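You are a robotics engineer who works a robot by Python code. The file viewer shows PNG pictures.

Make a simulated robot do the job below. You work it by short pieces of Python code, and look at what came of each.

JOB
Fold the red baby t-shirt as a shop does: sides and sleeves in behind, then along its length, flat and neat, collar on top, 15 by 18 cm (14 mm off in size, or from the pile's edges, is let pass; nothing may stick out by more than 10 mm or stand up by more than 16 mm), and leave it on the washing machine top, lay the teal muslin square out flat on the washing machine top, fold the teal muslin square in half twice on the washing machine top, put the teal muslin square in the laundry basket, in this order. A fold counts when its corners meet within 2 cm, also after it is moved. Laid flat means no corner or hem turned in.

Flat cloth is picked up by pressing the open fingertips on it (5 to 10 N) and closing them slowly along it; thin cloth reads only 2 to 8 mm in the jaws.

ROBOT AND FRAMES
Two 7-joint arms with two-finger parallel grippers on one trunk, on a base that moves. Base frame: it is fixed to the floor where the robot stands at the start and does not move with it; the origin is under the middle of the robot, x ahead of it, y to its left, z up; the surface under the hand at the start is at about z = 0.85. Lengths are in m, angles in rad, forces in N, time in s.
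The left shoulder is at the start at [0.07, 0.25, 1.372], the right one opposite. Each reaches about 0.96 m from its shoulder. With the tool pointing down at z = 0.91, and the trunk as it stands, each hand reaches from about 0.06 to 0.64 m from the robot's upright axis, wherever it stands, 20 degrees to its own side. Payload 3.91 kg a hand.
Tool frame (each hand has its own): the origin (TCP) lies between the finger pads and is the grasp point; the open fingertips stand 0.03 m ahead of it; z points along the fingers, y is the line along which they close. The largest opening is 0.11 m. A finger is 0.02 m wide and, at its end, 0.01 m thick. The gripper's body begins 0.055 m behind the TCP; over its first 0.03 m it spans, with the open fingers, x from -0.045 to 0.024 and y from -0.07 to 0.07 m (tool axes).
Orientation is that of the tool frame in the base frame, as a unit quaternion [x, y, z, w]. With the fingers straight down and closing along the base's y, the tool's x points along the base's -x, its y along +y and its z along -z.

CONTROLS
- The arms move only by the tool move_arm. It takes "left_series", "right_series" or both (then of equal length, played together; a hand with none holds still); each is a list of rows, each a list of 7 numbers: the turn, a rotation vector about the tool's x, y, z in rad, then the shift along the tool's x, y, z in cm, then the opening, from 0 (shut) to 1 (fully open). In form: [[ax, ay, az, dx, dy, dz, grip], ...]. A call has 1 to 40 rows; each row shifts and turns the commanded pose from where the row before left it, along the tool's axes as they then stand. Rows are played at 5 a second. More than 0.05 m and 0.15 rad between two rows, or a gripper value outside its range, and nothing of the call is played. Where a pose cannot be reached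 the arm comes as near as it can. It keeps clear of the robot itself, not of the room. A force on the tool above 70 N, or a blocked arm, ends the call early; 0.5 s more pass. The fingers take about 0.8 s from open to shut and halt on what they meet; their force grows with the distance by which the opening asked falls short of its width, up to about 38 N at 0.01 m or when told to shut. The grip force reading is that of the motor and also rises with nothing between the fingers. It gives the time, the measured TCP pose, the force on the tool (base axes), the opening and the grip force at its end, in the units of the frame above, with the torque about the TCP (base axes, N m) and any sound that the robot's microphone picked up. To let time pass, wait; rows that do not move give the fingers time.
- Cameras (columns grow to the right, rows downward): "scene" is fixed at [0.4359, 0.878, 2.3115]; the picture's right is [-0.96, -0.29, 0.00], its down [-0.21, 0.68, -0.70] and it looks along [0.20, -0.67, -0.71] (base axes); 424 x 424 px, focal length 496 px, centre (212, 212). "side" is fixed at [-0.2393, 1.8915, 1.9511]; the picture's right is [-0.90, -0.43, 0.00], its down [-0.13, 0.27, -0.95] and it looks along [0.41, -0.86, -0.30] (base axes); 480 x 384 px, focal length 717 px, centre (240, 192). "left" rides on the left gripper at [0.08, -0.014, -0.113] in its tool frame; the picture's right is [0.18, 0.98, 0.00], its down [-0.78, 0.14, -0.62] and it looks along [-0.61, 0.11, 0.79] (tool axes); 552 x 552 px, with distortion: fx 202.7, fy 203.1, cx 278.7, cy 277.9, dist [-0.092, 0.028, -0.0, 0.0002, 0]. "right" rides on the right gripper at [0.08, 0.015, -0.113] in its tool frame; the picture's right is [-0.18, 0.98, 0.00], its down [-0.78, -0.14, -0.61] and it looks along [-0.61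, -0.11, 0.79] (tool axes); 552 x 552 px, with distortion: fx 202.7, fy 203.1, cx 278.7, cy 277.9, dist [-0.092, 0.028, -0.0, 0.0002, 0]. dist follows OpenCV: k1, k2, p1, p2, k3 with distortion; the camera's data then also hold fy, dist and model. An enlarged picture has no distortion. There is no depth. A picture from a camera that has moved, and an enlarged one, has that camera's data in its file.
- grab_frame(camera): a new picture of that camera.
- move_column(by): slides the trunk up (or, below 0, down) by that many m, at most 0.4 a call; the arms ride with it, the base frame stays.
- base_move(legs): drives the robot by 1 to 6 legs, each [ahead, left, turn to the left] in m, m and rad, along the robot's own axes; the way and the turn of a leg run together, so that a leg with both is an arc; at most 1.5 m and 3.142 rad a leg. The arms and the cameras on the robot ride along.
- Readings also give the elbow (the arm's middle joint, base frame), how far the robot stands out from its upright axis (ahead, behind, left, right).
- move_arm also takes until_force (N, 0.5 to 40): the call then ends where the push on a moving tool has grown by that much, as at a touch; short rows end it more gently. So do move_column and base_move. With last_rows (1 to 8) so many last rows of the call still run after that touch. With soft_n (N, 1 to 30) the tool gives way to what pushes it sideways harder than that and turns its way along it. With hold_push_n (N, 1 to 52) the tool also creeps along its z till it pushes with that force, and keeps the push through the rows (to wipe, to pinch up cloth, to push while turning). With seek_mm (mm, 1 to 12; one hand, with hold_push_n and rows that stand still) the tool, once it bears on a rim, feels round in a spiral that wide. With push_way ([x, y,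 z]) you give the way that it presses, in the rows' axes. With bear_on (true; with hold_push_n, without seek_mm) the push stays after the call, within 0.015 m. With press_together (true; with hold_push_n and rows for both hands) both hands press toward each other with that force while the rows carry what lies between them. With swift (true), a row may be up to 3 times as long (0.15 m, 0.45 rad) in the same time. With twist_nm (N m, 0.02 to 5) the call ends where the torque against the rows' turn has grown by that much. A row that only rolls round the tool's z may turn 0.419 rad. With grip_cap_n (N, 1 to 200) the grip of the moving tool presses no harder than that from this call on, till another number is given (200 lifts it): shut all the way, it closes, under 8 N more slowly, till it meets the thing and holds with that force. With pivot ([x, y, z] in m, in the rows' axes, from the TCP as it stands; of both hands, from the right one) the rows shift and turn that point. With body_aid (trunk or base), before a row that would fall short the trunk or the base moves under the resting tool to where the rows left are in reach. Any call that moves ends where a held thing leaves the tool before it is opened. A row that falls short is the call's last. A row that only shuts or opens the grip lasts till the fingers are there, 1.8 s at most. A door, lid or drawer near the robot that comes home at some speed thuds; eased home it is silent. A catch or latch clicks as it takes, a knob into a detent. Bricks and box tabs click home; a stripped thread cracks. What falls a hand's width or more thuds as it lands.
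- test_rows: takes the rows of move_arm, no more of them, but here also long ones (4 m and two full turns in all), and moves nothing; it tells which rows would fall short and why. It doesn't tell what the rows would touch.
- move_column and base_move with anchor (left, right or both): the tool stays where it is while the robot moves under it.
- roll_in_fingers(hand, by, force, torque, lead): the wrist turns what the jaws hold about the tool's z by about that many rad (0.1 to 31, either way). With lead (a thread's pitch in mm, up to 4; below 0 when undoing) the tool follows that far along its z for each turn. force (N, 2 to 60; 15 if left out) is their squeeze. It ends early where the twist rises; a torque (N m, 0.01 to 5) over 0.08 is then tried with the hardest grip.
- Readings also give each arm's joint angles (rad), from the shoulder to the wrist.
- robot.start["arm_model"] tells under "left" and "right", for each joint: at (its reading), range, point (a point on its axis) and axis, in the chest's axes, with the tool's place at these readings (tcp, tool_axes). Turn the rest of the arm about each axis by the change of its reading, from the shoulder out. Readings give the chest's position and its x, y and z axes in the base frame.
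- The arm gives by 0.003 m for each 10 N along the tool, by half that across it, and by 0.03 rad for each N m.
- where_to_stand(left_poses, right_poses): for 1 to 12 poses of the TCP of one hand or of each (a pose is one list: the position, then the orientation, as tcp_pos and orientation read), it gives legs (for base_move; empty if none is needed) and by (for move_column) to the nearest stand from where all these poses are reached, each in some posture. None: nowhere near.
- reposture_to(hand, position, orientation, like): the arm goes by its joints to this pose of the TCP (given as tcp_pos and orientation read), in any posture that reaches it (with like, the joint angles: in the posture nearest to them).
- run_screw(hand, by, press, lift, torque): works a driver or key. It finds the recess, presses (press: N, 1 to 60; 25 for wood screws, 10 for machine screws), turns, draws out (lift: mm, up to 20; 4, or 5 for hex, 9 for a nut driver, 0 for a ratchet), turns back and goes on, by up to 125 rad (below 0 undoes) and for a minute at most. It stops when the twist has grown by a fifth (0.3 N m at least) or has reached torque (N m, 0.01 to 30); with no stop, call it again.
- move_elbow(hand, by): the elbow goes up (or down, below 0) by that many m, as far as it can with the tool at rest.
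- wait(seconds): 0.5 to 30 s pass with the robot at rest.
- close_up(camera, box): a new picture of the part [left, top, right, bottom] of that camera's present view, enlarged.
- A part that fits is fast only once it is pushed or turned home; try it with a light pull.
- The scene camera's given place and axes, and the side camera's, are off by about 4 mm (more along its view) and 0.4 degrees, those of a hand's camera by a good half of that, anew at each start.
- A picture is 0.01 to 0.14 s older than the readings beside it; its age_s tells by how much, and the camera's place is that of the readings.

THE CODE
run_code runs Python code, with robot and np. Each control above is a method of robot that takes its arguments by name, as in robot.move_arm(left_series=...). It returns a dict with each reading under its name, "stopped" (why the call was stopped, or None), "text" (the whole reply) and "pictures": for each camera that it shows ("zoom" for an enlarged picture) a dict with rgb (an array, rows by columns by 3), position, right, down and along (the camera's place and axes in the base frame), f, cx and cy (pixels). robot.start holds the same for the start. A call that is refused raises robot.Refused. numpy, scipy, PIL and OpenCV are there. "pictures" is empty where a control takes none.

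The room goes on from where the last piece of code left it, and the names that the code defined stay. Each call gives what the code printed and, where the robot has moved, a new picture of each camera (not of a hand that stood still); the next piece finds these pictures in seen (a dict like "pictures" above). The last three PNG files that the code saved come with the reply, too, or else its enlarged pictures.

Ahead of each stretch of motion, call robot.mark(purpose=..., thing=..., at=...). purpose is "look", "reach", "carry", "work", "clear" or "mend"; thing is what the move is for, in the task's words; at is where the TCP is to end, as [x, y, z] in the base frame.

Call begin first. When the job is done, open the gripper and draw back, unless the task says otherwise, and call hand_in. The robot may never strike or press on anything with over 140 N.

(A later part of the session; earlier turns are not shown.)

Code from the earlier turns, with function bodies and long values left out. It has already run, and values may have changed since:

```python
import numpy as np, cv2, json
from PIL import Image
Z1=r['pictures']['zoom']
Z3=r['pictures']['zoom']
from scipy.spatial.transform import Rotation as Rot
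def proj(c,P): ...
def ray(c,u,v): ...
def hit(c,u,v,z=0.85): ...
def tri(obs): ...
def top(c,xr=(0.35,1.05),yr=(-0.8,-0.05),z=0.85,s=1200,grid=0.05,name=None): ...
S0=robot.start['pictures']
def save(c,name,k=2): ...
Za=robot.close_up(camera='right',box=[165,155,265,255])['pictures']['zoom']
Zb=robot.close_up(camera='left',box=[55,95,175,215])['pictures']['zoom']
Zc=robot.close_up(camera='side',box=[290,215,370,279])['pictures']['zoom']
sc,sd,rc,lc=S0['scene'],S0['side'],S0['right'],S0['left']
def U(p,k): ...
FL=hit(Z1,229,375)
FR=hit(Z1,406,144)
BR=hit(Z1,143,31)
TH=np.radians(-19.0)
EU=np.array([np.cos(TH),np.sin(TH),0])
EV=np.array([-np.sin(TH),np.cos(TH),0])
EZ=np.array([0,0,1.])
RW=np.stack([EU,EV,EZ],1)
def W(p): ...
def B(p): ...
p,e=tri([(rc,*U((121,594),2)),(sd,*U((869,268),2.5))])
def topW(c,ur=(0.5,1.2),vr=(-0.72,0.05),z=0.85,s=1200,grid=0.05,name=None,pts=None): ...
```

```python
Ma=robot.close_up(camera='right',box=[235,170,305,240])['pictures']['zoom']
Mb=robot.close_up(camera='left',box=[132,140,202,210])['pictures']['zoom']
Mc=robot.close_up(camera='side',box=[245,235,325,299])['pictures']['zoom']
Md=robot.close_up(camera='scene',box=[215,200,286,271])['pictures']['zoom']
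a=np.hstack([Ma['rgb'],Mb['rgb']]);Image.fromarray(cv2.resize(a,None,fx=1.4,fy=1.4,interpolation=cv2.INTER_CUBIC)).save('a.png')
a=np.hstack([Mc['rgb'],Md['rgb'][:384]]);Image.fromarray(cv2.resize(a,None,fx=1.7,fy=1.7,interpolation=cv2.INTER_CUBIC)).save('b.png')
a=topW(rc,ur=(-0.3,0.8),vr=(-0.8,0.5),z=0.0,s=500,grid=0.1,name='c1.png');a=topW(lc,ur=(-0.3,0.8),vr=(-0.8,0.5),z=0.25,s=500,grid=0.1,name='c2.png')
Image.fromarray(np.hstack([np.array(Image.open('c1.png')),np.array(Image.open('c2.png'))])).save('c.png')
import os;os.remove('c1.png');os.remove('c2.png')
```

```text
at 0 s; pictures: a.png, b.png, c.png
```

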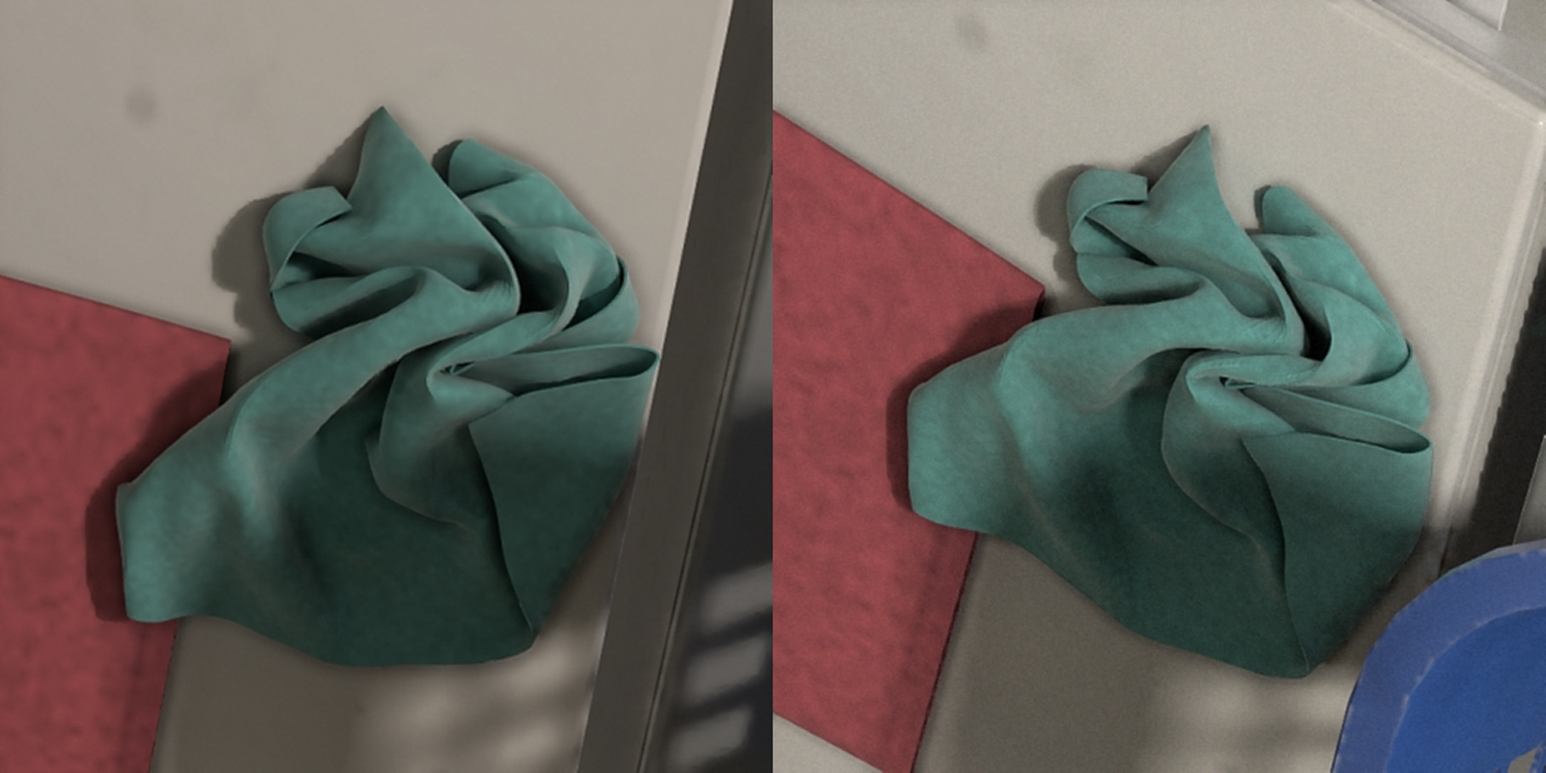

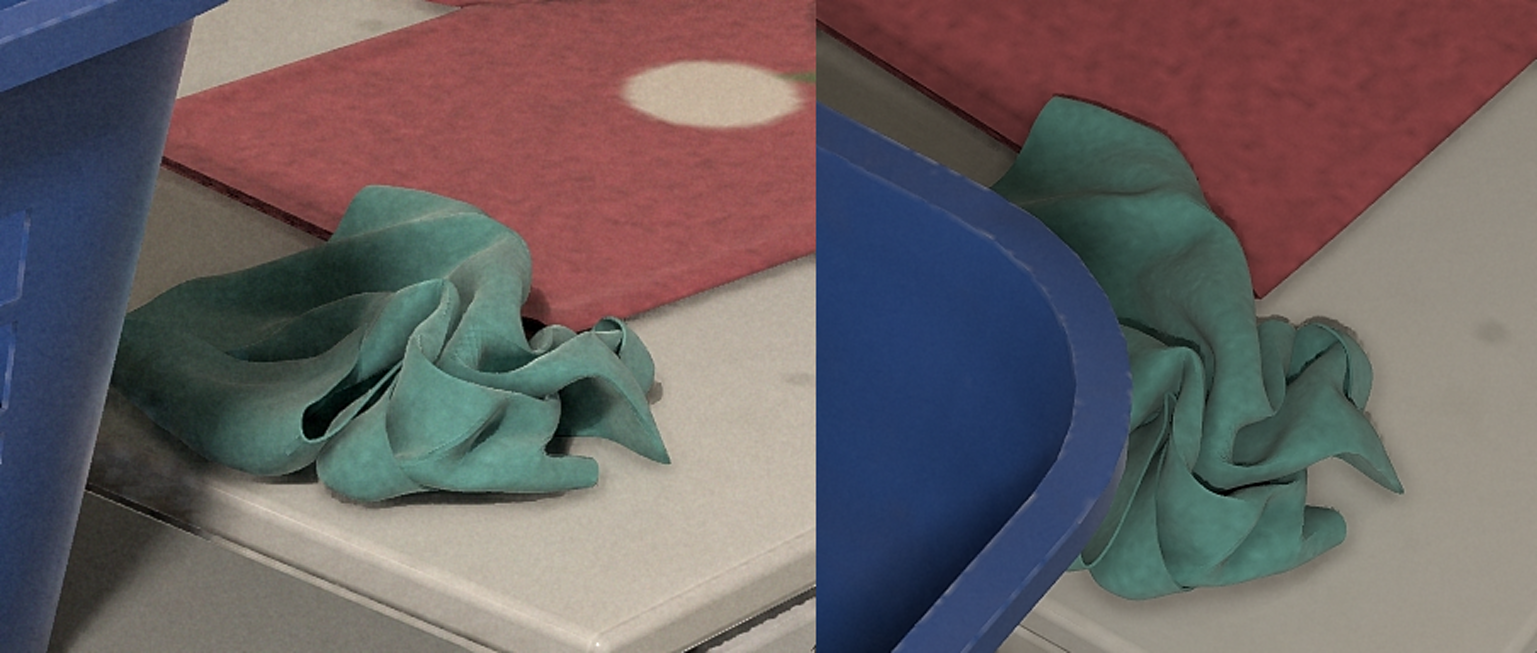

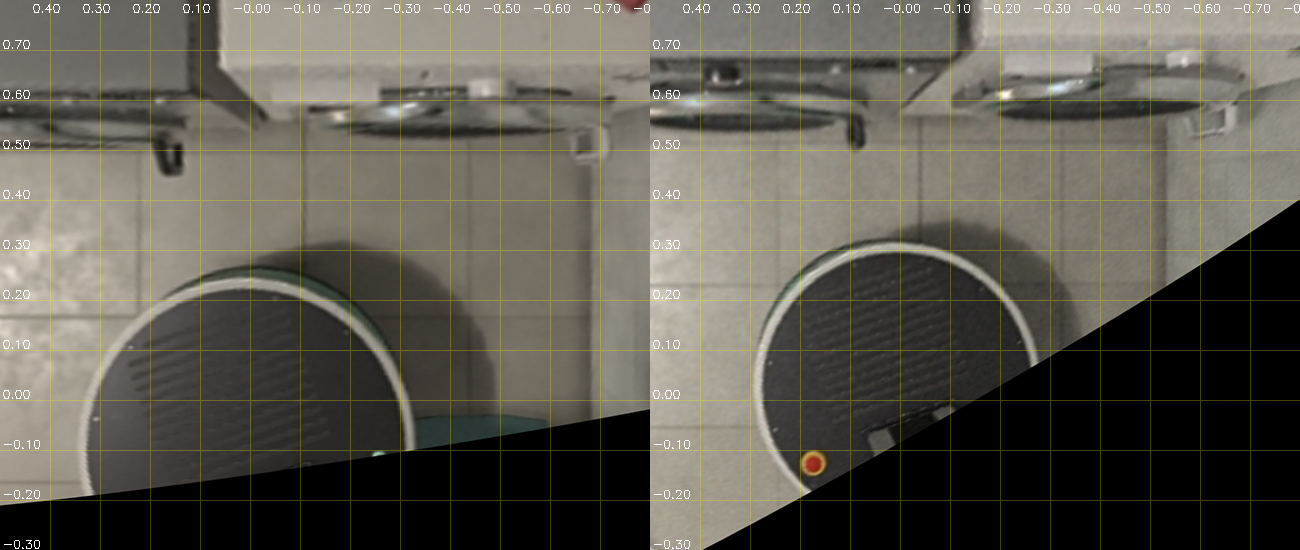

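```python
Fa=robot.close_up(camera='right',box=[195,0,295,100])['pictures']['zoom']
Fb=robot.close_up(camera='scene',box=[334,334,424,424])['pictures']['zoom']
Fc=robot.close_up(camera='left',box=[140,0,260,120])['pictures']['zoom']
```

```text
at 0 s; pictures: 013_zoom.png, 014_zoom.png, 015_zoom.png
```

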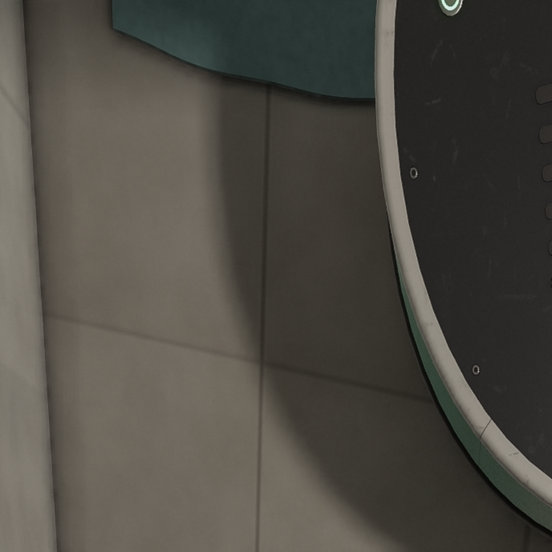

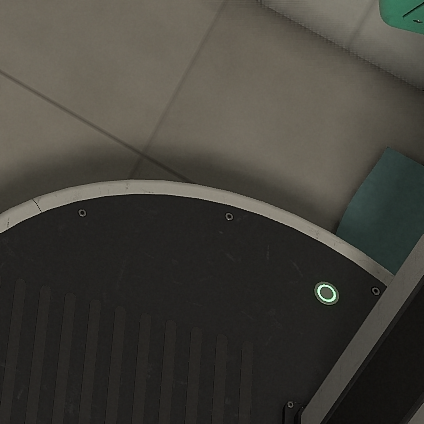

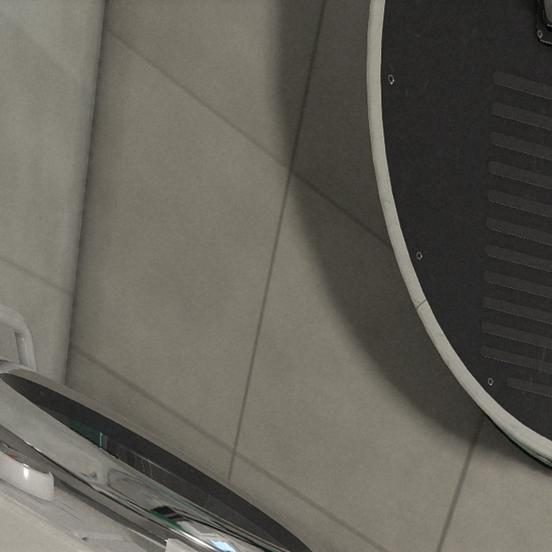

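```python
from scipy.optimize import least_squares
AM=robot.start['arm_model']
def rodr(a,t):
    a=np.asarray(a,float);a=a/np.linalg.norm(a);K=np.array([[0,-a[2],a[1]],[a[2],0,-a[0]],[-a[1],a[0],0]])
    return np.eye(3)+np.sin(t)*K+(1-np.cos(t))*K@K
def fk(h,q,ch):
    m=AM[h];R=np.eye(3);t=np.zeros(3);pts=[];axs=[]
    for i in range(7):
        p=np.array(m['point'][i]);a=np.array(m['axis'][i]);pts.append(R@p+t);axs.append(R@a)
        Ri=rodr(a,q[i]-m['at'][i]);t=R@(p-Ri@p)+t;R=R@Ri
    tcp=R@np.array(m['tcp'])+t;T=R@np.array(m['tool_axes']).T
    cp,cR=ch
    return cR@tcp+cp,cR@T,np.array(pts)@cR.T+cp,np.array(axs)@cR.T
def chestW(u,v,hd,z): return (np.array([u,v,z]),rodr([0,0,1],hd))
def chest_of(r): return (W(r['chest position']),RW.T@np.array(r['chest axes']).T)
st=robot.start
for h in ['left','right']:
    p,T,pts,_=fk(h,st[h+'_joint angles'],chest_of(st));print(h,p,W(st[h+'_tcp_pos']),pts[3],W(st[h+'_elbow']))
    print(np.linalg.norm(pts[3]-pts[1]),np.linalg.norm(pts[5]-pts[3]),np.linalg.norm(p-pts[5]))
    print(fk(h,[0]*7,chestW(0,0,0,0))[:3])
def swivel(h,pts):
    s,e,w=pts[1],pts[3],pts[5];n=(w-s)/np.linalg.norm(w-s);d=-EZ-n*(n@-EZ);d/=np.linalg.norm(d)
    o=np.cross(d,n) if h=='right' else np.cross(n,d)
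    return np.arctan2((e-s)@o,(e-s)@d)
def ik(h,p,T,ch,q0,sw=None,wq=0.0):
    rg=np.array(AM[h]['range']);q0=np.clip(q0,rg[:,0]+.011,rg[:,1]-.011)
    def f(q):
        a,b,pts,_=fk(h,q,ch)
        r=[*(a-p),*(0.2*Rot.from_matrix(b@T.T).as_rotvec())]
        if sw is not None: r.append(0.02*(swivel(h,pts)-sw))
        return np.r_[r,(1e-4+wq)*(q-q0)]
    s=least_squares(f,q0,bounds=(rg[:,0]+.01,rg[:,1]-.01),max_nfev=60)
    return s.x,np.linalg.norm(s.fun[:6])
def boxd(p,lo,hi):
    lo=np.array(lo);hi=np.array(hi);d=np.maximum(lo-p,p-hi);return np.linalg.norm(np.maximum(d,0),axis=-1)+np.minimum(d.max(-1),0)
def spheres(h,q,ch):
    p,T,pts,_=fk(h,q,ch);S=[]
    for a in np.linspace(0,1,6): S.append((*(pts[1]*(1-a)+pts[3]*a),0.08 if a in(0,1) else 0.065))
    for a in np.linspace(0.15,1,7): S.append((*(pts[3]*(1-a)+pts[5]*a),0.06))
    for l,r in [((0,0,-0.135),0.05),((-0.01,0.04,-0.085),0.045),((-0.01,-0.04,-0.085),0.045),((0.085,0,-0.12),0.03)]:
        S.append((*(p+T@np.array(l)),r))
    return np.array(S)
def clear(S):
    P=S[:,:3];r=S[:,3]
    d2=np.maximum(np.maximum(np.array([0.735,0.11])-P[:,:2],P[:,:2]-np.array([0.93,0.49])),0)
    rad=0.10-np.clip((1.10-P[:,2])*0.2,0,0.05)
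    dh=np.linalg.norm(d2,axis=1)-rad;dz=P[:,2]-1.125
    bk=np.hypot(np.maximum(dh,0),np.maximum(dz,0))+np.minimum(np.maximum(dh,dz),0)
    return dict(wall=float(np.min(P[:,1]+0.65-r)),shelf=float(np.min(boxd(P,(0.87,-0.7,1.385),(1.2,1.0,1.42))-r)),basket=float(np.min(bk-r)),
      top=float(np.min(boxd(P,(0.58,-0.65,0),(1.2,0.6,0.85))-r)),back=float(np.min(1.14-P[:,0]-r)))
# tool orientation in W: yaw = direction of tool x (camera side), tilt = rotation vector in W
def TO(xdir_deg,tilt=(0,0,0)):
    a=np.radians(xdir_deg);x=np.array([np.cos(a),np.sin(a),0]);z=-EZ;y=np.cross(z,x)
    return Rot.from_rotvec(np.radians(tilt)).as_matrix()@np.stack([x,y,z],1)
def seeds(h):
    return [np.array([0.6,0.1,0,1.3,s5,s6,s7]) for s5,s6 in [(0,1.3),(0,-1.3),(1.5,1.3),(-1.5,1.3),(1.5,-1.3),(-1.5,-1.3)] for s7 in (-1.5,1.5)]
ch=chestW(0.23,-0.18,0,1.37)
for h,p in [('right',(0.78,-0.547,0.88)),('left',(0.81,-0.238,0.88))]:
  for xd in (90,-90,180):
    out=[]
    for s in seeds(h):
        q,e=ik(h,np.array(p),TO(xd),ch,s,sw=0.1)
        if e<0.002 and not any(np.abs(q-o).max()<0.05 for o in out): out.append(q);print(h,xd,q.round(2),round(swivel(h,fk(h,q,ch)[2]),2),{k:round(v,3) for k,v in clear(spheres(h,q,ch)).items()})
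```

```text
left [0.4295 0.2545 1.7302] [0.4346 0.2556 1.7287] [0.1083 0.3259 1.7471] [0.1087 0.3262 1.747 ]
0.4004466525057246 0.370603931486763 0.1900162159112897
(array([ 0.0687,  0.2504, -0.9597]), array([[-1.    ,  0.0001,  0.0028],
       [ 0.0001,  1.    , -0.0009],
       [-0.0027, -0.0009, -1.    ]]), array([[ 0.0662,  0.1756,  0.0004],
       [ 0.0662,  0.2512,  0.0004],
       [ 0.0665,  0.2511, -0.1196],
       [ 0.0872,  0.2509, -0.3995],
       [ 0.0676,  0.2508, -0.5181],
       [ 0.0682,  0.2506, -0.7696],
       [ 0.0684,  0.2505, -0.8246]]))
right [ 0.5296 -0.1411  1.6311] [ 0.5344 -0.1412  1.6288] [ 0.2976 -0.3991  1.6937] [ 0.2982 -0.3988  1.6938]
0.40052263711921277 0.37045410077466123 0.1900025322709681
(array([ 0.069 , -0.2495, -0.9592]), array([[-1.    ,  0.0001,  0.003 ],
       [ 0.    ,  1.    , -0.0006],
       [-0.003 , -0.0006, -1.    ]]), array([[ 0.0662, -0.1732,  0.0007],
       [ 0.0662, -0.2488,  0.0007],
       [ 0.0665, -0.2489, -0.1193],
       [ 0.0874, -0.2492, -0.3993],
       [ 0.0677, -0.2492, -0.5177],
       [ 0.0684, -0.2493, -0.7692],
       [ 0.0686, -0.2493, -0.8242]]))
right 90 [ 0.26  0.29 -0.01  1.54 -2.85  1.8  -1.57] 0.33 {'wall': 0.028, 'shelf': 0.268, 'basket': 0.462, 'top': 0.07, 'back': 0.275}
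right 90 [ 0.27  0.13  0.16  1.54  0.09 -1.83  1.41] 0.1 {'wall': 0.043, 'shelf': 0.268, 'basket': 0.462, 'top': 0.07, 'back': 0.275}
right 90 [ 0.36 -0.14  0.47  1.54  2.85  1.8  -2.05] -0.32 {'wall': 0.044, 'shelf': 0.267, 'basket': 0.408, 'top': 0.07, 'back': 0.275}
right -90 [ 0.36 -0.14  0.47  1.54  2.85  1.8   1.09] -0.32 {'wall': -0.011, 'shelf': 0.267, 'basket': 0.408, 'top': 0.07, 'back': 0.275}
right -90 [ 0.26  0.29 -0.01  1.54 -2.85  1.8   1.57] 0.33 {'wall': -0.012, 'shelf': 0.268, 'basket': 0.504, 'top': 0.07, 'back': 0.275}
right -90 [ 0.27  0.13  0.16  1.54  0.09 -1.83 -1.74] 0.1 {'wall': -0.012, 'shelf': 0.268, 'basket': 0.492, 'top': 0.07, 'back': 0.275}
right 180 [ 0.27  0.42 -0.17  1.54 -2.69  1.74 -2.99] 0.53 {'wall': -0.02, 'shelf': 0.267, 'basket': 0.498, 'top': 0.07, 'back': 0.3}
right 180 [ 0.27  0.13  0.16  1.54  0.09 -1.83 -0.17] 0.1 {'wall': 0.018, 'shelf': 0.268, 'basket': 0.492, 'top': 0.07, 'back': 0.3}
right 180 [ 0.36 -0.14  0.47  1.54  2.85  1.8   2.66] -0.32 {'wall': 0.018, 'shelf': 0.267, 'basket': 0.408, 'top': 0.07, 'back': 0.3}
left 90 [ 0.59 -0.14 -0.73  1.14 -2.85  1.67  2.29] 0.32 {'wall': 0.352, 'shelf': 0.261, 'basket': 0.063, 'top': 0.07, 'back': 0.245}
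left 90 [ 0.52 -0.23 -0.55  1.14  0.09 -1.7  -0.97] 0.1 {'wall': 0.352, 'shelf': 0.261, 'basket': 0.096, 'top': 0.07, 'back': 0.245}
left -90 [ 0.59 -0.14 -0.73  1.14 -2.85  1.67 -0.85] 0.32 {'wall': 0.297, 'shelf': 0.261, 'basket': 0.063, 'top': 0.07, 'back': 0.245}
left -90 [ 0.52 -0.23 -0.55  1.14  0.09 -1.7   2.17] 0.1 {'wall': 0.297, 'shelf': 0.261, 'basket': 0.096, 'top': 0.07, 'back': 0.245}
left 180 [ 0.59 -0.14 -0.73  1.14 -2.85  1.67 -2.42] 0.32 {'wall': 0.327, 'shelf': 0.261, 'basket': 0.063, 'top': 0.07, 'back': 0.27}
left 180 [ 0.52 -0.23 -0.55  1.14  0.09 -1.7   0.6 ] 0.1 {'wall': 0.327, 'shelf': 0.261, 'basket': 0.096, 'top': 0.07, 'back': 0.27}
at 0 s; pictures: none, as the robot has not moved
```

```python
def tipT(tip,T): return np.array(tip,float)-0.03*T[:,2]
def fwd(xd,deg,side=0): return TO(xd,(side,-deg,0))   # deg>0: fingers point forward (+u); side>0: fingers point to +v
print(fwd(90,30)[:,2],fwd(90,0,20)[:,2])
keys=[('right',(0.76,-0.14,0.86),fwd(180,10)),('right',(1.02,-0.14,0.89),fwd(180,35)),
('right',(0.78,-0.547,0.85),fwd(90,0)),('left',(0.81,-0.238,0.85),fwd(90,0)),
('right',(0.63,-0.52,1.15),fwd(90,28)),('left',(0.63,-0.21,1.15),fwd(90,28)),
('right',(0.89,-0.52,0.855),fwd(90,-15)),('left',(0.89,-0.21,0.855),fwd(90,-15)),
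('right',(0.89,-0.52,0.855),fwd(90,0)),('left',(0.89,-0.21,0.855),fwd(90,0)),
('right',(0.61,-0.47,0.85),fwd(90,0)),('left',(0.70,-0.21,0.85),fwd(90,0)),
('right',(0.87,-0.47,0.86),fwd(90,-30)),('left',(0.79,-0.21,0.86),fwd(90,-30))]
for stand in [(0.24,-0.17,0,1.42),(0.24,-0.15,-0.2,1.42)]:
    ch=chestW(*stand);print(stand)
    for h,tip,T in keys:
        q,e=ik(h,tipT(tip,T),T,ch,np.array([0.4,0.1,0,1.4,0,-1.5,0]),sw=0.2)
        pts=fk(h,q,ch)[2]
        print(h,tip,q.round(2),'err %.3f'%e,'sw %.2f'%swivel(h,pts),'d %.3f'%np.linalg.norm(pts[5]-pts[1]),{k:round(v,3) for k,v in clear(spheres(h,q,ch)).items() if v<0.06})
```

```text
[ 0.5    0.    -0.866] [ 0.      0.342  -0.9397]
(0.24, -0.17, 0, 1.42)
right (0.76, -0.14, 0.86) [ 0.31 -0.06 -0.72  1.43  0.05 -1.58  0.72] err 0.000 sw 0.20 d 0.607 {}
right (1.02, -0.14, 0.89) [ 0.72 -0.24 -0.52  0.68 -0.19 -0.91  0.66] err 0.000 sw 0.20 d 0.739 {}
right (0.78, -0.547, 0.85) [ 0.22  0.19  0.11  1.45  0.16 -1.7   1.44] err 0.000 sw 0.20 d 0.603 {'wall': 0.043}
left (0.81, -0.238, 0.85) [ 0.53 -0.2  -0.66  1.02  0.17 -1.56 -0.91] err 0.000 sw 0.20 d 0.692 {}
right (0.63, -0.52, 1.15) [-0.05  0.51  0.27  2.5   0.68 -2.    1.87] err 0.022 sw 0.52 d 0.281 {'wall': -0.048}
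left (0.63, -0.21, 1.15) [-0.02 -0.39 -0.83  2.25 -0.71 -2.   -1.24] err 0.008 sw -0.28 d 0.370 {}
right (0.89, -0.52, 0.855) [ 0.73  0.17 -0.07  0.69  0.15 -1.68  1.48] err 0.000 sw 0.20 d 0.739 {}
left (0.89, -0.21, 0.855) [ 1.01 -0.37 -0.23  0.1   0.12 -1.36 -1.18] err 0.012 sw 0.20 d 0.771 {}
right (0.89, -0.52, 0.855) [ 0.52  0.18 -0.03  1.05  0.17 -1.58  1.5 ] err 0.000 sw 0.20 d 0.686 {}
left (0.89, -0.21, 0.855) [ 0.72 -0.25 -0.53  0.69  0.18 -1.44 -1.04] err 0.000 sw 0.20 d 0.738 {'basket': 0.033}
right (0.61, -0.47, 0.85) [-0.22  0.12  0.04  1.95  0.13 -1.74  1.58] err 0.000 sw 0.20 d 0.467 {}
left (0.7, -0.21, 0.85) [ 0.29 -0.05 -0.77  1.45  0.16 -1.7  -0.8 ] err 0.000 sw 0.20 d 0.602 {}
right (0.87, -0.47, 0.86) [ 0.98  0.08 -0.15  0.18  0.16 -1.68  1.52] err 0.000 sw 0.20 d 0.770 {'top': 0.045}
left (0.79, -0.21, 0.86) [ 0.79 -0.29 -0.51  0.48  0.43 -1.77 -1.07] err 0.000 sw 0.20 d 0.758 {'basket': 0.038, 'top': 0.045}
(0.24, -0.15, -0.2, 1.42)
right (0.76, -0.14, 0.86) [ 0.37 -0.16 -0.83  1.3   0.06 -1.53  0.64] err 0.000 sw 0.20 d 0.638 {}
right (1.02, -0.14, 0.89) [ 0.89 -0.39 -0.86  0.36  0.07 -0.72  0.71] err 0.010 sw 0.51 d 0.765 {}
right (0.78, -0.547, 0.85) [ 0.39  0.14 -0.11  1.26  0.17 -1.64  1.43] err 0.000 sw 0.20 d 0.646 {'wall': 0.043}
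left (0.81, -0.238, 0.85) [ 0.45 -0.07 -0.54  1.2   0.17 -1.63 -0.84] err 0.000 sw 0.20 d 0.658 {'basket': 0.054}
right (0.63, -0.52, 1.15) [ 0.14  0.42  0.02  2.44  0.55 -2.    1.78] err 0.001 sw 0.43 d 0.303 {'wall': -0.011}
left (0.63, -0.21, 1.15) [-0.06 -0.39 -0.74  2.32 -0.81 -2.   -1.22] err 0.008 sw -0.33 d 0.345 {}
right (0.89, -0.52, 0.855) [ 1.05 -0.05  0.38  0.11 -0.43 -1.38  1.4 ] err 0.010 sw 0.20 d 0.771 {}
left (0.89, -0.21, 0.855) [ 0.8  -0.13 -0.37  0.58  0.31 -1.61 -1.06] err 0.000 sw 0.20 d 0.749 {'basket': 0.003}
right (0.89, -0.52, 0.855) [ 0.72  0.05 -0.2   0.75  0.18 -1.46  1.47] err 0.000 sw 0.20 d 0.731 {}
left (0.89, -0.21, 0.855) [ 0.6  -0.08 -0.43  0.96  0.17 -1.55 -0.97] err 0.000 sw 0.20 d 0.701 {'basket': 0.011}
right (0.61, -0.47, 0.85) [-0.06  0.15 -0.15  1.83  0.14 -1.75  1.56] err 0.000 sw 0.20 d 0.503 {}
left (0.7, -0.21, 0.85) [ 0.21  0.04 -0.64  1.57  0.16 -1.72 -0.72] err 0.000 sw 0.20 d 0.573 {}
right (0.87, -0.47, 0.86) [ 1.06 -0.13  0.68  0.1  -0.78 -1.55  1.46] err 0.033 sw 0.20 d 0.771 {}
left (0.79, -0.21, 0.86) [ 0.64 -0.1  -0.42  0.83  0.46 -1.89 -0.96] err 0.000 sw 0.20 d 0.721 {'basket': 0.009, 'top': 0.045}
at 0 s; pictures: none, as the robot has not moved
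```

```python
def best(h,tip,T,ch,sws=(0,0.15,0.3,0.5),q0=None):
    out=[]
    for sw in sws:
        q,e=ik(h,tipT(tip,T),T,ch,np.array([0.4,0.1,0,1.4,0,-1.5,0]) if q0 is None else q0,sw=sw)
        c=clear(spheres(h,q,ch));rg=np.array(AM[h]['range']);mg=np.minimum(q-rg[:,0],rg[:,1]-q).min()
        out.append((e,min(c.values()),mg,q,sw))
    ok=[o for o in out if o[0]<0.002 and o[1]>0.02]
    return max(ok,key=lambda o:o[2]) if ok else None
for stand in [(0.24,-0.17,0,1.50),(0.14,-0.17,0,1.50),(0.14,-0.17,0,1.42)]:
    ch=chestW(*stand);print(stand)
    for u,z in [(0.58,1.08),(0.62,1.14),(0.66,1.14)]:
        for tl in (15,30,45):
            s=''
            for h,v in (('right',-0.52),('left',-0.21)):
                b=best(h,(u,v,z),fwd(90,tl),ch)
                s+='  %s %s'%(h,'--' if b is None else 'mg %.2f sw %.2f j4 %.2f j6 %.2f'%(b[2],b[4],b[3][3],b[3][5]))
            print(u,z,tl,s)
```

```text
(0.24, -0.17, 0, 1.5)
0.58 1.08 15   right mg 0.11 sw 0.50 j4 2.40 j6 -1.78  left mg 0.01 sw 0.00 j4 2.10 j6 -1.99
0.58 1.08 30   right mg 0.06 sw 0.50 j4 2.45 j6 -1.41  left mg 0.21 sw 0.00 j4 2.14 j6 -1.80
0.58 1.08 45   right mg 0.08 sw 0.50 j4 2.43 j6 -1.01  left mg 0.39 sw 0.00 j4 2.12 j6 -1.62
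0.62 1.14 15   right --  left mg 0.01 sw 0.00 j4 2.11 j6 -2.00
0.62 1.14 30   right mg 0.02 sw 0.30 j4 2.49 j6 -1.71  left mg 0.08 sw 0.00 j4 2.18 j6 -1.92
0.62 1.14 45   right --  left mg 0.31 sw 0.00 j4 2.19 j6 -1.70
0.66 1.14 15   right --  left mg 0.01 sw 0.00 j4 2.03 j6 -2.00
0.66 1.14 30   right mg 0.10 sw 0.30 j4 2.41 j6 -1.72  left mg 0.12 sw 0.00 j4 2.11 j6 -1.89
0.66 1.14 45   right mg 0.07 sw 0.50 j4 2.44 j6 -1.26  left mg 0.36 sw 0.00 j4 2.13 j6 -1.65
(0.14, -0.17, 0, 1.5)
0.58 1.08 15   right mg 0.14 sw 0.30 j4 2.18 j6 -1.87  left mg 0.09 sw 0.50 j4 1.91 j6 -1.92
0.58 1.08 30   right mg 0.25 sw 0.30 j4 2.26 j6 -1.53  left mg 0.30 sw 0.00 j4 1.98 j6 -1.71
0.58 1.08 45   right mg 0.23 sw 0.50 j4 2.28 j6 -1.09  left mg 0.46 sw 0.15 j4 2.00 j6 -1.55
0.62 1.14 15   right --  left mg 0.01 sw 0.50 j4 1.89 j6 -2.00
0.62 1.14 30   right mg 0.24 sw 0.30 j4 2.27 j6 -1.72  left mg 0.18 sw 0.00 j4 1.99 j6 -1.83
0.62 1.14 45   right mg 0.19 sw 0.30 j4 2.32 j6 -1.35  left mg 0.37 sw 0.15 j4 2.03 j6 -1.64
0.66 1.14 15   right mg 0.01 sw 0.30 j4 2.05 j6 -2.00  left mg 0.04 sw 0.50 j4 1.79 j6 -1.97
0.66 1.14 30   right mg 0.30 sw 0.30 j4 2.17 j6 -1.71  left mg 0.20 sw 0.00 j4 1.90 j6 -1.78
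0.66 1.14 45   right mg 0.28 sw 0.30 j4 2.23 j6 -1.35  left mg 0.37 sw 0.30 j4 1.95 j6 -1.64
(0.14, -0.17, 0, 1.42)
0.58 1.08 15   right --  left mg 0.01 sw 0.50 j4 2.01 j6 -2.00
0.58 1.08 30   right mg 0.12 sw 0.30 j4 2.39 j6 -1.79  left mg 0.09 sw 0.00 j4 2.09 j6 -1.92
0.58 1.08 45   right mg 0.07 sw 0.30 j4 2.44 j6 -1.40  left mg 0.32 sw 0.00 j4 2.13 j6 -1.67
0.62 1.14 15   right --  left mg 0.01 sw 0.50 j4 1.95 j6 -2.00
0.62 1.14 30   right mg 0.04 sw 0.30 j4 2.36 j6 -1.97  left mg 0.01 sw 0.00 j4 2.06 j6 -2.00
0.62 1.14 45   right mg 0.08 sw 0.30 j4 2.44 j6 -1.61  left mg 0.21 sw 0.00 j4 2.13 j6 -1.77
0.66 1.14 15   right --  left mg 0.01 sw 0.50 j4 1.85 j6 -2.00
0.66 1.14 30   right mg 0.02 sw 0.15 j4 2.25 j6 -1.98  left mg 0.03 sw 0.00 j4 1.97 j6 -1.97
0.66 1.14 45   right mg 0.17 sw 0.30 j4 2.34 j6 -1.60  left mg 0.23 sw 0.15 j4 2.05 j6 -1.78
at 0 s; pictures: none, as the robot has not moved
```

```python
LAST={'r':robot.start}
def keep(r,show=True):
    LAST['r']=r
    if show: rep(r)
    return r
def pose(h,r=None):
    r=r or LAST['r'];return W(r[h+'_tcp_pos']),RW.T@Rot.from_quat(r[h+'_orientation']).as_matrix()
def tip(h,r=None):
    p,T=pose(h,r);return p+0.03*T[:,2]
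def standW(r=None):
    r=r or LAST['r'];x,y,a=r['robot x, y, heading'];p=W([x,y,0]);return np.array([p[0],p[1],a-TH,r['chest position'][2]])
def rep(r):
    print('t',r['t'],'stopped',r['stopped'],'stand',standW(r))
    ch=chest_of(r)
    for h in ('left','right'):
        q=np.array(r[h+'_joint angles']);p,T=pose(h,r)
        print(' ',h,'tip',tip(h,r),'z',T[:,2].round(2),'x',T[:,0].round(2),'F',W(r[h+'_wrist_force']).round(1),'gap',r[h+'_finger_gap'],'gf',r[h+'_grip_force'])
        print('     q',q.round(2),'elb',W(r[h+'_elbow']).round(3),'sw %.2f'%swivel(h,fk(h,q,ch)[2]),{k:round(v,3) for k,v in clear(spheres(h,q,ch)).items() if v<0.08})
def quatB(T): return Rot.from_matrix(RW@T).as_quat().tolist()
def mark(purpose,thing,tipw): robot.mark(purpose=purpose,thing=thing,at=[round(float(x),3) for x in B(np.array(tipw)+[0,0,0.03])])
def drive_to(u,v,hd,**kw):
    s=standW();d=np.array([u-s[0],v-s[1]]);turn=hd-s[2]
    a=s[2]+turn/2;k=1 if abs(turn)<1e-4 else (turn/2)/np.sin(turn/2)
    leg=[float(k*(d[0]*np.cos(a)+d[1]*np.sin(a))),float(k*(-d[0]*np.sin(a)+d[1]*np.cos(a))),float(turn)]
    return robot.base_move(legs=[leg],**kw)
ST=chestW(0.24,-0.17,0,1.44)
qR,e=ik('right',tipT((0.77,-0.24,1.22),fwd(180,35)),fwd(180,35),ST,np.array([0.4,0.1,0,1.4,0,-1.5,0]),sw=0.2);print(qR,e,clear(spheres('right',qR,ST)))
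qL,e=ik('left',tipT((0.57,0.0,1.02),fwd(90,15)),fwd(90,15),ST,np.array([0.4,0.1,0,1.4,0,-1.5,0]),sw=0.3);print(qL,e,clear(spheres('left',qL,ST)))
C0=chestW(0.0,0.075,-TH,1.44)
for h,q1 in (('right',qR),('left',qL)):
    q0=np.array(robot.start[h+'_joint angles'])
    for a in np.linspace(0,1,9):
        q=q0+(q1-q0)*a;p,T,pts,_=fk(h,q,C0);print(h,p.round(2),pts[3].round(2),{k:round(v,2) for k,v in clear(spheres(h,q,C0)).items() if v<0.15})
```

```text
[ 0.3223 -0.3185 -0.3849  2.2075 -0.4381 -1.9971  0.1115] 0.002237126809811416 {'wall': 0.15120000828101443, 'shelf': 0.12644478916326646, 'basket': 0.2411533720441701, 'top': 0.19456260340078896, 'back': 0.3830628802481603}
[-0.1729  0.3572 -0.5152  2.4377  0.0732 -1.8881 -0.934 ] 6.585254644881793e-08 {'wall': 0.5899787583355136, 'shelf': 0.32813098578549443, 'basket': 0.05330019066342004, 'top': 0.2368526244753208, 'back': 0.5161294167127571}
right [ 0.53 -0.07  1.7 ] [ 0.29 -0.32  1.76] {}
right [ 0.58 -0.24  1.62] [ 0.29 -0.43  1.67] {'wall': 0.14}
right [ 0.61 -0.35  1.48] [ 0.29 -0.5   1.54] {'wall': 0.07}
right [ 0.61 -0.38  1.33] [ 0.29 -0.51  1.4 ] {'wall': 0.06}
right [ 0.61 -0.33  1.19] [ 0.29 -0.47  1.26] {'wall': 0.1}
right [ 0.6  -0.22  1.1 ] [ 0.29 -0.38  1.15] {}
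right [ 0.59 -0.07  1.08] [ 0.28 -0.25  1.08] {'basket': 0.08}
right [0.56 0.07 1.13] [ 0.26 -0.11  1.06] {'basket': 0.1}
right [0.51 0.18 1.24] [0.23 0.03 1.09] {}
left [0.42 0.33 1.8 ] [0.1  0.4  1.82] {}
left [0.55 0.24 1.61] [0.22 0.45 1.74] {}
left [0.58 0.12 1.48] [0.3  0.49 1.63] {}
left [0.58 0.04 1.42] [0.33 0.52 1.49] {}
left [0.58 0.03 1.39] [0.32 0.52 1.35] {}
left [0.58 0.09 1.34] [0.26 0.52 1.22] {}
left [0.55 0.18 1.24] [0.16 0.5  1.12] {}
left [0.43 0.27 1.12] [0.03 0.47 1.07] {}
left [0.25 0.34 1.05] [-0.11  0.44  1.06] {}
at 0 s; pictures: none, as the robot has not moved
```

```python
ST=chestW(0.24,-0.17,0,1.372)
qR,e=ik('right',tipT((0.70,-0.34,1.04),fwd(180,28)),fwd(180,28),ST,np.array([0.4,0.1,0,1.4,0,-1.5,0]),sw=0.2);print(qR,e,clear(spheres('right',qR,ST)))
qL,e=ik('left',tipT((0.60,-0.02,0.97),fwd(90,25)),fwd(90,25),ST,np.array([0.4,0.1,0,1.4,0,-1.5,0]),sw=0.3);print(qL,e,clear(spheres('left',qL,ST)))
mark('reach','teal muslin square',(0.76,-0.14,0.86))
keep(drive_to(0.0,0.075,standW()[2]))
ch=chest_of(LAST['r'])
p,T,_,_=fk('right',qR,ch);print(p)
try:
    keep(robot.reposture_to(hand='right',position=B(p).tolist(),orientation=quatB(T),like=qR.tolist()));print(LAST['r']['text'])
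except robot.Refused as ex: print('refused',ex)
```

```text
[ 0.0938  0.157  -0.3599  2.3608  0.0013 -1.9399  0.3922] 5.0297247123322114e-08 {'wall': 0.09529586571397593, 'shelf': 0.2521090116529858, 'basket': 0.2734713952207201, 'top': 0.17294216637108295, 'back': 0.4401597066516177}
[-0.123   0.3642 -0.6139  2.4415 -0.0591 -1.7893 -0.8842] 6.139351032742569e-08 {'wall': 0.5699789451009236, 'shelf': 0.3621649925284728, 'basket': 0.0600287463310339, 'top': 0.1722272728618514, 'back': 0.5073503604052392}
t 1.7 stopped None stand [-0.0012  0.071   0.3316  1.3717]
  left tip [0.4361 0.335  1.6978] z [ 0.  0. -1.] x [-0.94 -0.33 -0.  ] F [ 0.4  0.  -0.5] gap 0.1099 gf 0.0
     q [ 2.82  0.09 -2.4   0.94 -0.32  2.   -2.57] elb [0.109 0.398 1.747] sw 2.68 {}
  right tip [ 0.536  -0.0622  1.5992] z [-0.01 -0.01 -1.  ] x [-0.94 -0.33  0.01] F [-1.1  1.   0.2] gap 0.1099 gf 0.0
     q [-0.2   2.51  0.74  1.48  2.51 -1.88  0.54] elb [ 0.3   -0.326  1.694] sw 2.12 {}
[0.4818 0.0609 1.0647]
refused it found no way there; nothing moved
at 2 s; pictures: scene, right, left, side
```

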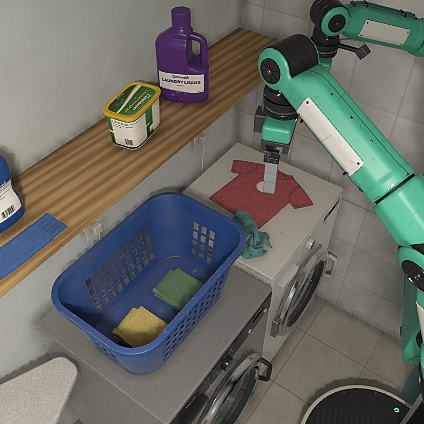

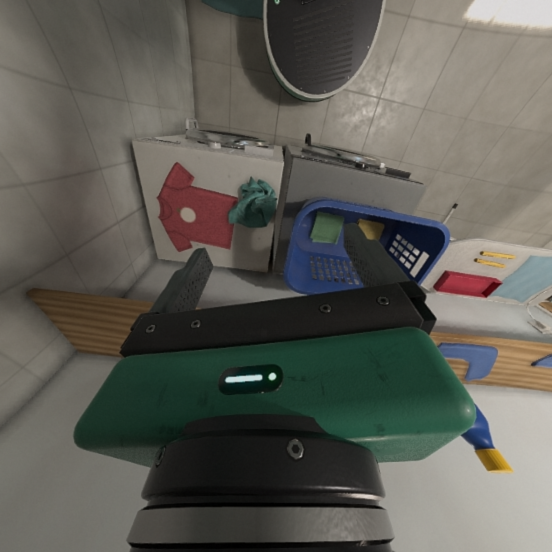

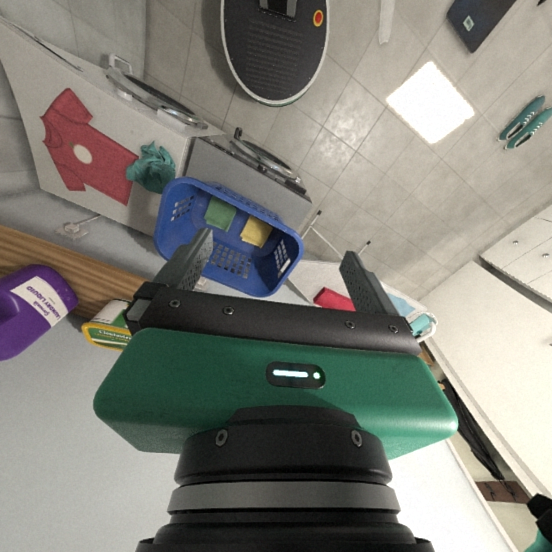

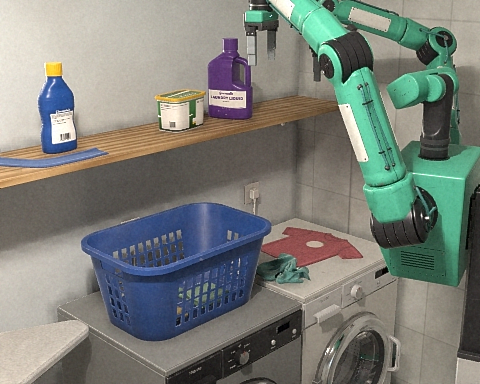

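```python
S1={k:dict(v) for k,v in seen.items()}
def jpath(h,q0,q1,ch,n=11):
    P=[];c=1
    for a in np.linspace(0,1,n):
        q=q0+(q1-q0)*a;P.append(fk(h,q,ch)[0]);c=min(c,min(clear(spheres(h,q,ch)).values()))
    P=np.array(P);d=P[-1]-P[0];t=np.clip((P-P[0])@d/(d@d),0,1)
    dev=np.linalg.norm(P-P[0]-t[:,None]*d,axis=1).max();dev2=np.linalg.norm(P-P[0]-np.linspace(0,1,n)[:,None]*d,axis=1).max()
    return dev,dev2,min(P[0,2],P[-1,2])-P[:,2].min(),c
ch=chest_of(LAST['r'])
res={}
for h,vs,xds in (('right',(-0.52,-0.45,-0.35),(180,135,90)),('left',(-0.1,0.0,0.1,0.2),(180,135,90))):
    q0=np.array(LAST['r'][h+'_joint angles']);L=[]
    for u in (0.55,0.62,0.70):
      for v in vs:
        for z in (0.95,1.05,1.15):
          for tl in (10,30):
            for xd in xds:
              for sw in (0.3,0.8):
                T=fwd(xd,tl);q,e=ik(h,tipT((u,v,z),T),T,ST,np.array([0.4,0.1,0,1.4,0,-1.5,0]),sw=sw)
                if e>0.002: continue
                j=jpath(h,q0,q,ch)
                L.append((j[1],(u,v,z,tl,xd,sw),np.round(j,3),q,min(clear(spheres(h,q,ST)).values())))
    L=[l for l in L if l[2][3]>0.03];L.sort(key=lambda l:l[2][0]);res[h]=L
    print(h)
    for l in [l for l in L if l[4]>0.02][:12]: print(l[1],l[2],l[3].round(2),round(l[4],3))
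```

```text
right
(0.55, -0.52, 0.95, 30, 180, 0.3) [0.234 0.263 0.002 0.058] [-0.56 -0.07  0.43  2.49  0.35 -1.44 -0.31] 0.045
(0.55, -0.52, 0.95, 30, 135, 0.3) [0.234 0.263 0.002 0.058] [-0.56 -0.07  0.43  2.49  0.35 -1.44  0.47] 0.05
(0.55, -0.52, 0.95, 30, 90, 0.3) [0.234 0.263 0.002 0.058] [-0.56 -0.07  0.43  2.49  0.35 -1.44  1.26] 0.07
(0.7, -0.52, 1.05, 30, 180, 0.3) [0.242 0.263 0.001 0.063] [-0.02  0.28  0.22  2.37  0.36 -1.85  0.05] 0.038
(0.7, -0.52, 1.05, 30, 135, 0.3) [0.242 0.263 0.001 0.063] [-0.02  0.28  0.22  2.37  0.36 -1.85  0.84] 0.038
(0.7, -0.52, 1.05, 30, 90, 0.3) [0.242 0.263 0.001 0.063] [-0.02  0.28  0.22  2.37  0.36 -1.85  1.62] 0.038
(0.62, -0.52, 0.95, 30, 180, 0.3) [0.243 0.268 0.    0.061] [-0.4   0.11  0.3   2.38  0.3  -1.5  -0.13] 0.045
(0.62, -0.52, 0.95, 30, 135, 0.3) [0.243 0.268 0.    0.061] [-0.4   0.11  0.3   2.38  0.3  -1.5   0.66] 0.05
(0.62, -0.52, 0.95, 30, 90, 0.3) [0.243 0.267 0.    0.061] [-0.4   0.11  0.3   2.38  0.3  -1.5   1.44] 0.07
(0.55, -0.52, 0.95, 10, 180, 0.3) [0.248 0.268 0.    0.061] [-0.36  0.13  0.31  2.43  0.28 -1.93 -0.11] 0.045
(0.55, -0.52, 0.95, 10, 135, 0.3) [0.248 0.268 0.    0.061] [-0.36  0.13  0.31  2.43  0.28 -1.93  0.68] 0.05
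(0.55, -0.52, 0.95, 10, 90, 0.3) [0.248 0.268 0.    0.061] [-0.36  0.13  0.31  2.43  0.28 -1.93  1.46] 0.07
left
(0.62, 0.2, 1.15, 10, 180, 0.3) [0.276 0.353 0.    0.228] [ 0.15  1.03  0.07  2.45  1.24 -2.    0.78] 0.097
(0.62, 0.2, 1.15, 10, 180, 0.8) [0.276 0.353 0.    0.228] [ 0.16  1.04  0.06  2.45  1.24 -2.    0.79] 0.097
(0.62, 0.2, 1.15, 10, 135, 0.3) [0.276 0.353 0.    0.222] [ 0.15  1.03  0.07  2.45  1.24 -2.   -0.01] 0.099
(0.62, 0.2, 1.15, 10, 135, 0.8) [0.276 0.353 0.    0.222] [ 0.16  1.04  0.06  2.45  1.24 -2.    0.  ] 0.099
(0.62, 0.2, 1.15, 10, 90, 0.3) [0.276 0.353 0.    0.214] [ 0.15  1.03  0.07  2.45  1.24 -2.   -0.79] 0.1
(0.62, 0.2, 1.15, 10, 90, 0.8) [0.276 0.353 0.    0.213] [ 0.16  1.04  0.06  2.45  1.24 -2.   -0.79] 0.1
(0.7, 0.2, 1.15, 10, 180, 0.3) [0.289 0.36  0.    0.212] [ 0.44  0.97 -0.19  2.23  1.16 -2.    0.71] 0.094
(0.7, 0.2, 1.15, 10, 135, 0.3) [0.289 0.36  0.    0.204] [ 0.44  0.97 -0.19  2.23  1.16 -2.   -0.07] 0.089
(0.7, 0.2, 1.15, 10, 90, 0.3) [0.289 0.36  0.    0.199] [ 0.44  0.97 -0.19  2.23  1.16 -2.   -0.86] 0.086
(0.7, 0.2, 1.15, 10, 180, 0.8) [0.29  0.359 0.    0.212] [ 0.45  0.98 -0.2   2.23  1.16 -2.    0.72] 0.095
(0.7, 0.2, 1.15, 10, 135, 0.8) [0.29  0.359 0.    0.204] [ 0.45  0.98 -0.2   2.23  1.16 -2.   -0.07] 0.089
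(0.7, 0.2, 1.15, 10, 90, 0.8) [0.29  0.359 0.    0.2  ] [ 0.45  0.98 -0.2   2.23  1.16 -2.   -0.85] 0.086
at 2 s; pictures: none, as the robot has not moved
```

```python
def repost(h,q,show=True):
    ch=chest_of(LAST['r']);p,T,_,_=fk(h,q,ch)
    return keep(robot.reposture_to(hand=h,position=B(p).tolist(),orientation=quatB(T),like=[float(x) for x in q]),show)
T=fwd(180,28);qR,e=ik('right',tipT((0.70,-0.42,1.02),T),T,ST,np.array([0.4,0.1,0,1.4,0,-1.5,0]),sw=0.25);print(qR,e)
q0=np.array(LAST['r']['right_joint angles']);qm=q0+0.52*(qR-q0)
print(qm,jpath('right',q0,qm,ch),jpath('right',qm,qR,ch),fk('right',qm,ch)[0],fk('right',qR,ch)[0])
try:
    repost('right',qm);print(LAST['r']['text'])
    repost('right',qR)
except robot.Refused as ex: print('refused',ex)
```

```text
[-0.0161  0.2209 -0.1116  2.362   0.1433 -1.8308  0.2433] 4.131878387354509e-08
[-0.1063  1.3211  0.2948  1.941   1.2807 -1.8568  0.3852] (np.float64(0.1041319369614027), np.float64(0.10859118844443416), np.float64(0.0), 0.061813216371460714) (np.float64(0.08274183191582841), np.float64(0.0829971346639392), np.float64(0.026201875944755093), 0.06871714494742205) [ 0.5946 -0.3272  1.181 ] [ 0.5079 -0.0148  1.0449]
t 5.5 stopped None stand [-0.0012  0.071   0.3316  1.3725]
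  left tip [0.4363 0.3283 1.699 ] z [ 0.01  0.01 -1.  ] x [-0.94 -0.33 -0.01] F [-0.1  0.8 -0.1] gap 0.1099 gf 0.1
     q [ 2.82  0.09 -2.4   0.94 -0.32  2.   -2.57] elb [0.11  0.4   1.748] sw 2.69 {}
  right tip [ 0.5964 -0.3307  1.1512] z [ 0.04 -0.12 -0.99] x [-0.98 -0.21 -0.02] F [-0.2 -0.1 -0.4] gap 0.1099 gf 0.1
     q [-0.09  1.32  0.28  1.96  1.28 -1.87  0.41] elb [ 0.286 -0.505  1.278] sw 1.26 {'wall': 0.063}
t: 5.5
left_tcp_pos: [0.5192, 0.1682, 1.729]
left_orientation: [-0.001, 1.0, 0.003, 0.004]
left_wrist_force: [0.2, 0.8, -0.1]
left_moment: [-0.11, 0.03, 0.01]
left_finger_gap: 0.1099
left_grip_force: 0.1
left_joint angles: [2.824, 0.094, -2.398, 0.941, -0.319, 1.998, -2.574]
left_elbow: [0.234, 0.3421, 1.748]
right_tcp_pos: [0.4561, -0.5031, 1.181]
right_orientation: [0.062, 0.996, -0.062, 0.006]
right_wrist_force: [-0.2, 0.0, -0.4]
right_moment: [0.0, -0.02, 0.0]
right_finger_gap: 0.1099
right_grip_force: 0.1
right_joint angles: [-0.089, 1.321, 0.283, 1.958, 1.281, -1.868, 0.408]
right_elbow: [0.106, -0.5711, 1.2779]
trunk travel left (down, up): [-0.807, 0.133]
robot x, y, heading: [0.022, 0.0675, -0.0]
stands out: [0.55, 0.29, 0.36, 0.72]
chest position: [0.0283, 0.0653, 1.3725]
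chest axes: [[1.0, 0.0003, -0.0026], [-0.0003, 1.0, 0.0018], [0.0026, -0.0018, 1.0]]
t 7.6 stopped None stand [-0.0012  0.071   0.3316  1.372 ]
  left tip [0.4365 0.3279 1.6989] z [ 0.01  0.01 -1.  ] x [-0.94 -0.33 -0.01] F [ 0.4  0.3 -0.2] gap 0.1099 gf 0.1
     q [ 2.82  0.09 -2.4   0.94 -0.32  2.   -2.57] elb [0.11  0.399 1.747] sw 2.69 {}
  right tip [ 0.5205 -0.0154  1.0197] z [ 0.44  0.15 -0.89] x [-0.84 -0.29 -0.46] F [ 0.2 -0.5 -0.1] gap 0.1099 gf 0.0
     q [ 0.17  0.76 -0.5   2.37  0.44 -1.66  0.83] elb [ 0.301 -0.372  1.082] sw 0.88 {}
at 8 s; pictures: scene, right, left, side
```

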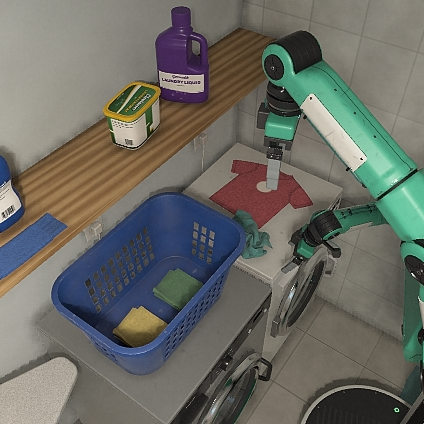

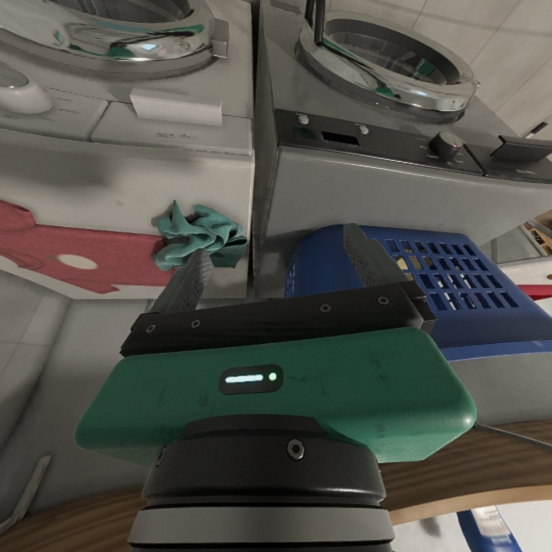

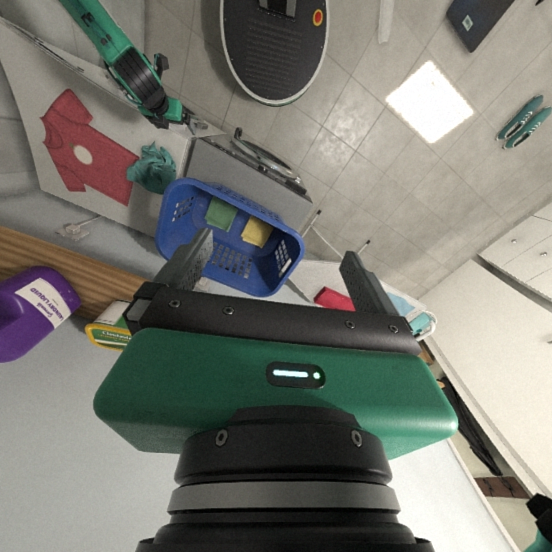

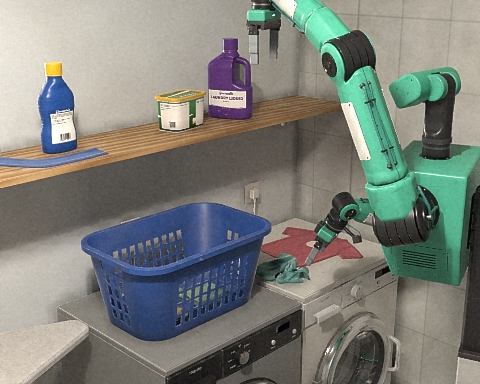

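```python
ch=chest_of(LAST['r'])
T=fwd(90,35);qL,e=ik('left',tipT((0.64,-0.06,0.97),T),T,ST,np.array([0.4,0.1,0,1.4,0,-1.5,0]),sw=0.4);print(qL,e,clear(spheres('left',qL,ST)))
q0=np.array(LAST['r']['left_joint angles'])
for a in (0.45,0.55,0.65):
    qm=q0+a*(qL-q0);print(qm.round(2),np.round(jpath('left',q0,qm,ch),3),np.round(jpath('left',qm,qL,ch),3),fk('left',qm,ch)[0],fk('left',qL,ch)[0])
```

```text
[ 0.0319  0.4084 -0.8347  2.349  -0.1826 -1.6755 -0.6966] 5.6277343120209495e-08 {'wall': 0.5299794592226559, 'shelf': 0.3524820788482238, 'basket': 0.07142813240611753, 'top': 0.1501397006114909, 'back': 0.48819603821579355}
[ 1.57  0.23 -1.69  1.57 -0.26  0.35 -1.73] [0.081 0.121 0.    0.138] [0.062 0.122 0.    0.073] [0.5888 0.0477 1.2846] [0.3302 0.3008 0.9937]
[ 1.29  0.27 -1.54  1.71 -0.24 -0.02 -1.54] [0.085 0.157 0.    0.087] [0.058 0.089 0.    0.073] [0.5827 0.0432 1.2567] [0.3302 0.3008 0.9937]
[ 1.01  0.3  -1.38  1.85 -0.23 -0.39 -1.35] [0.081 0.192 0.    0.074] [0.047 0.059 0.    0.074] [0.5752 0.0755 1.2198] [0.3302 0.3008 0.9937]
at 8 s; pictures: none, as the robot has not moved
```

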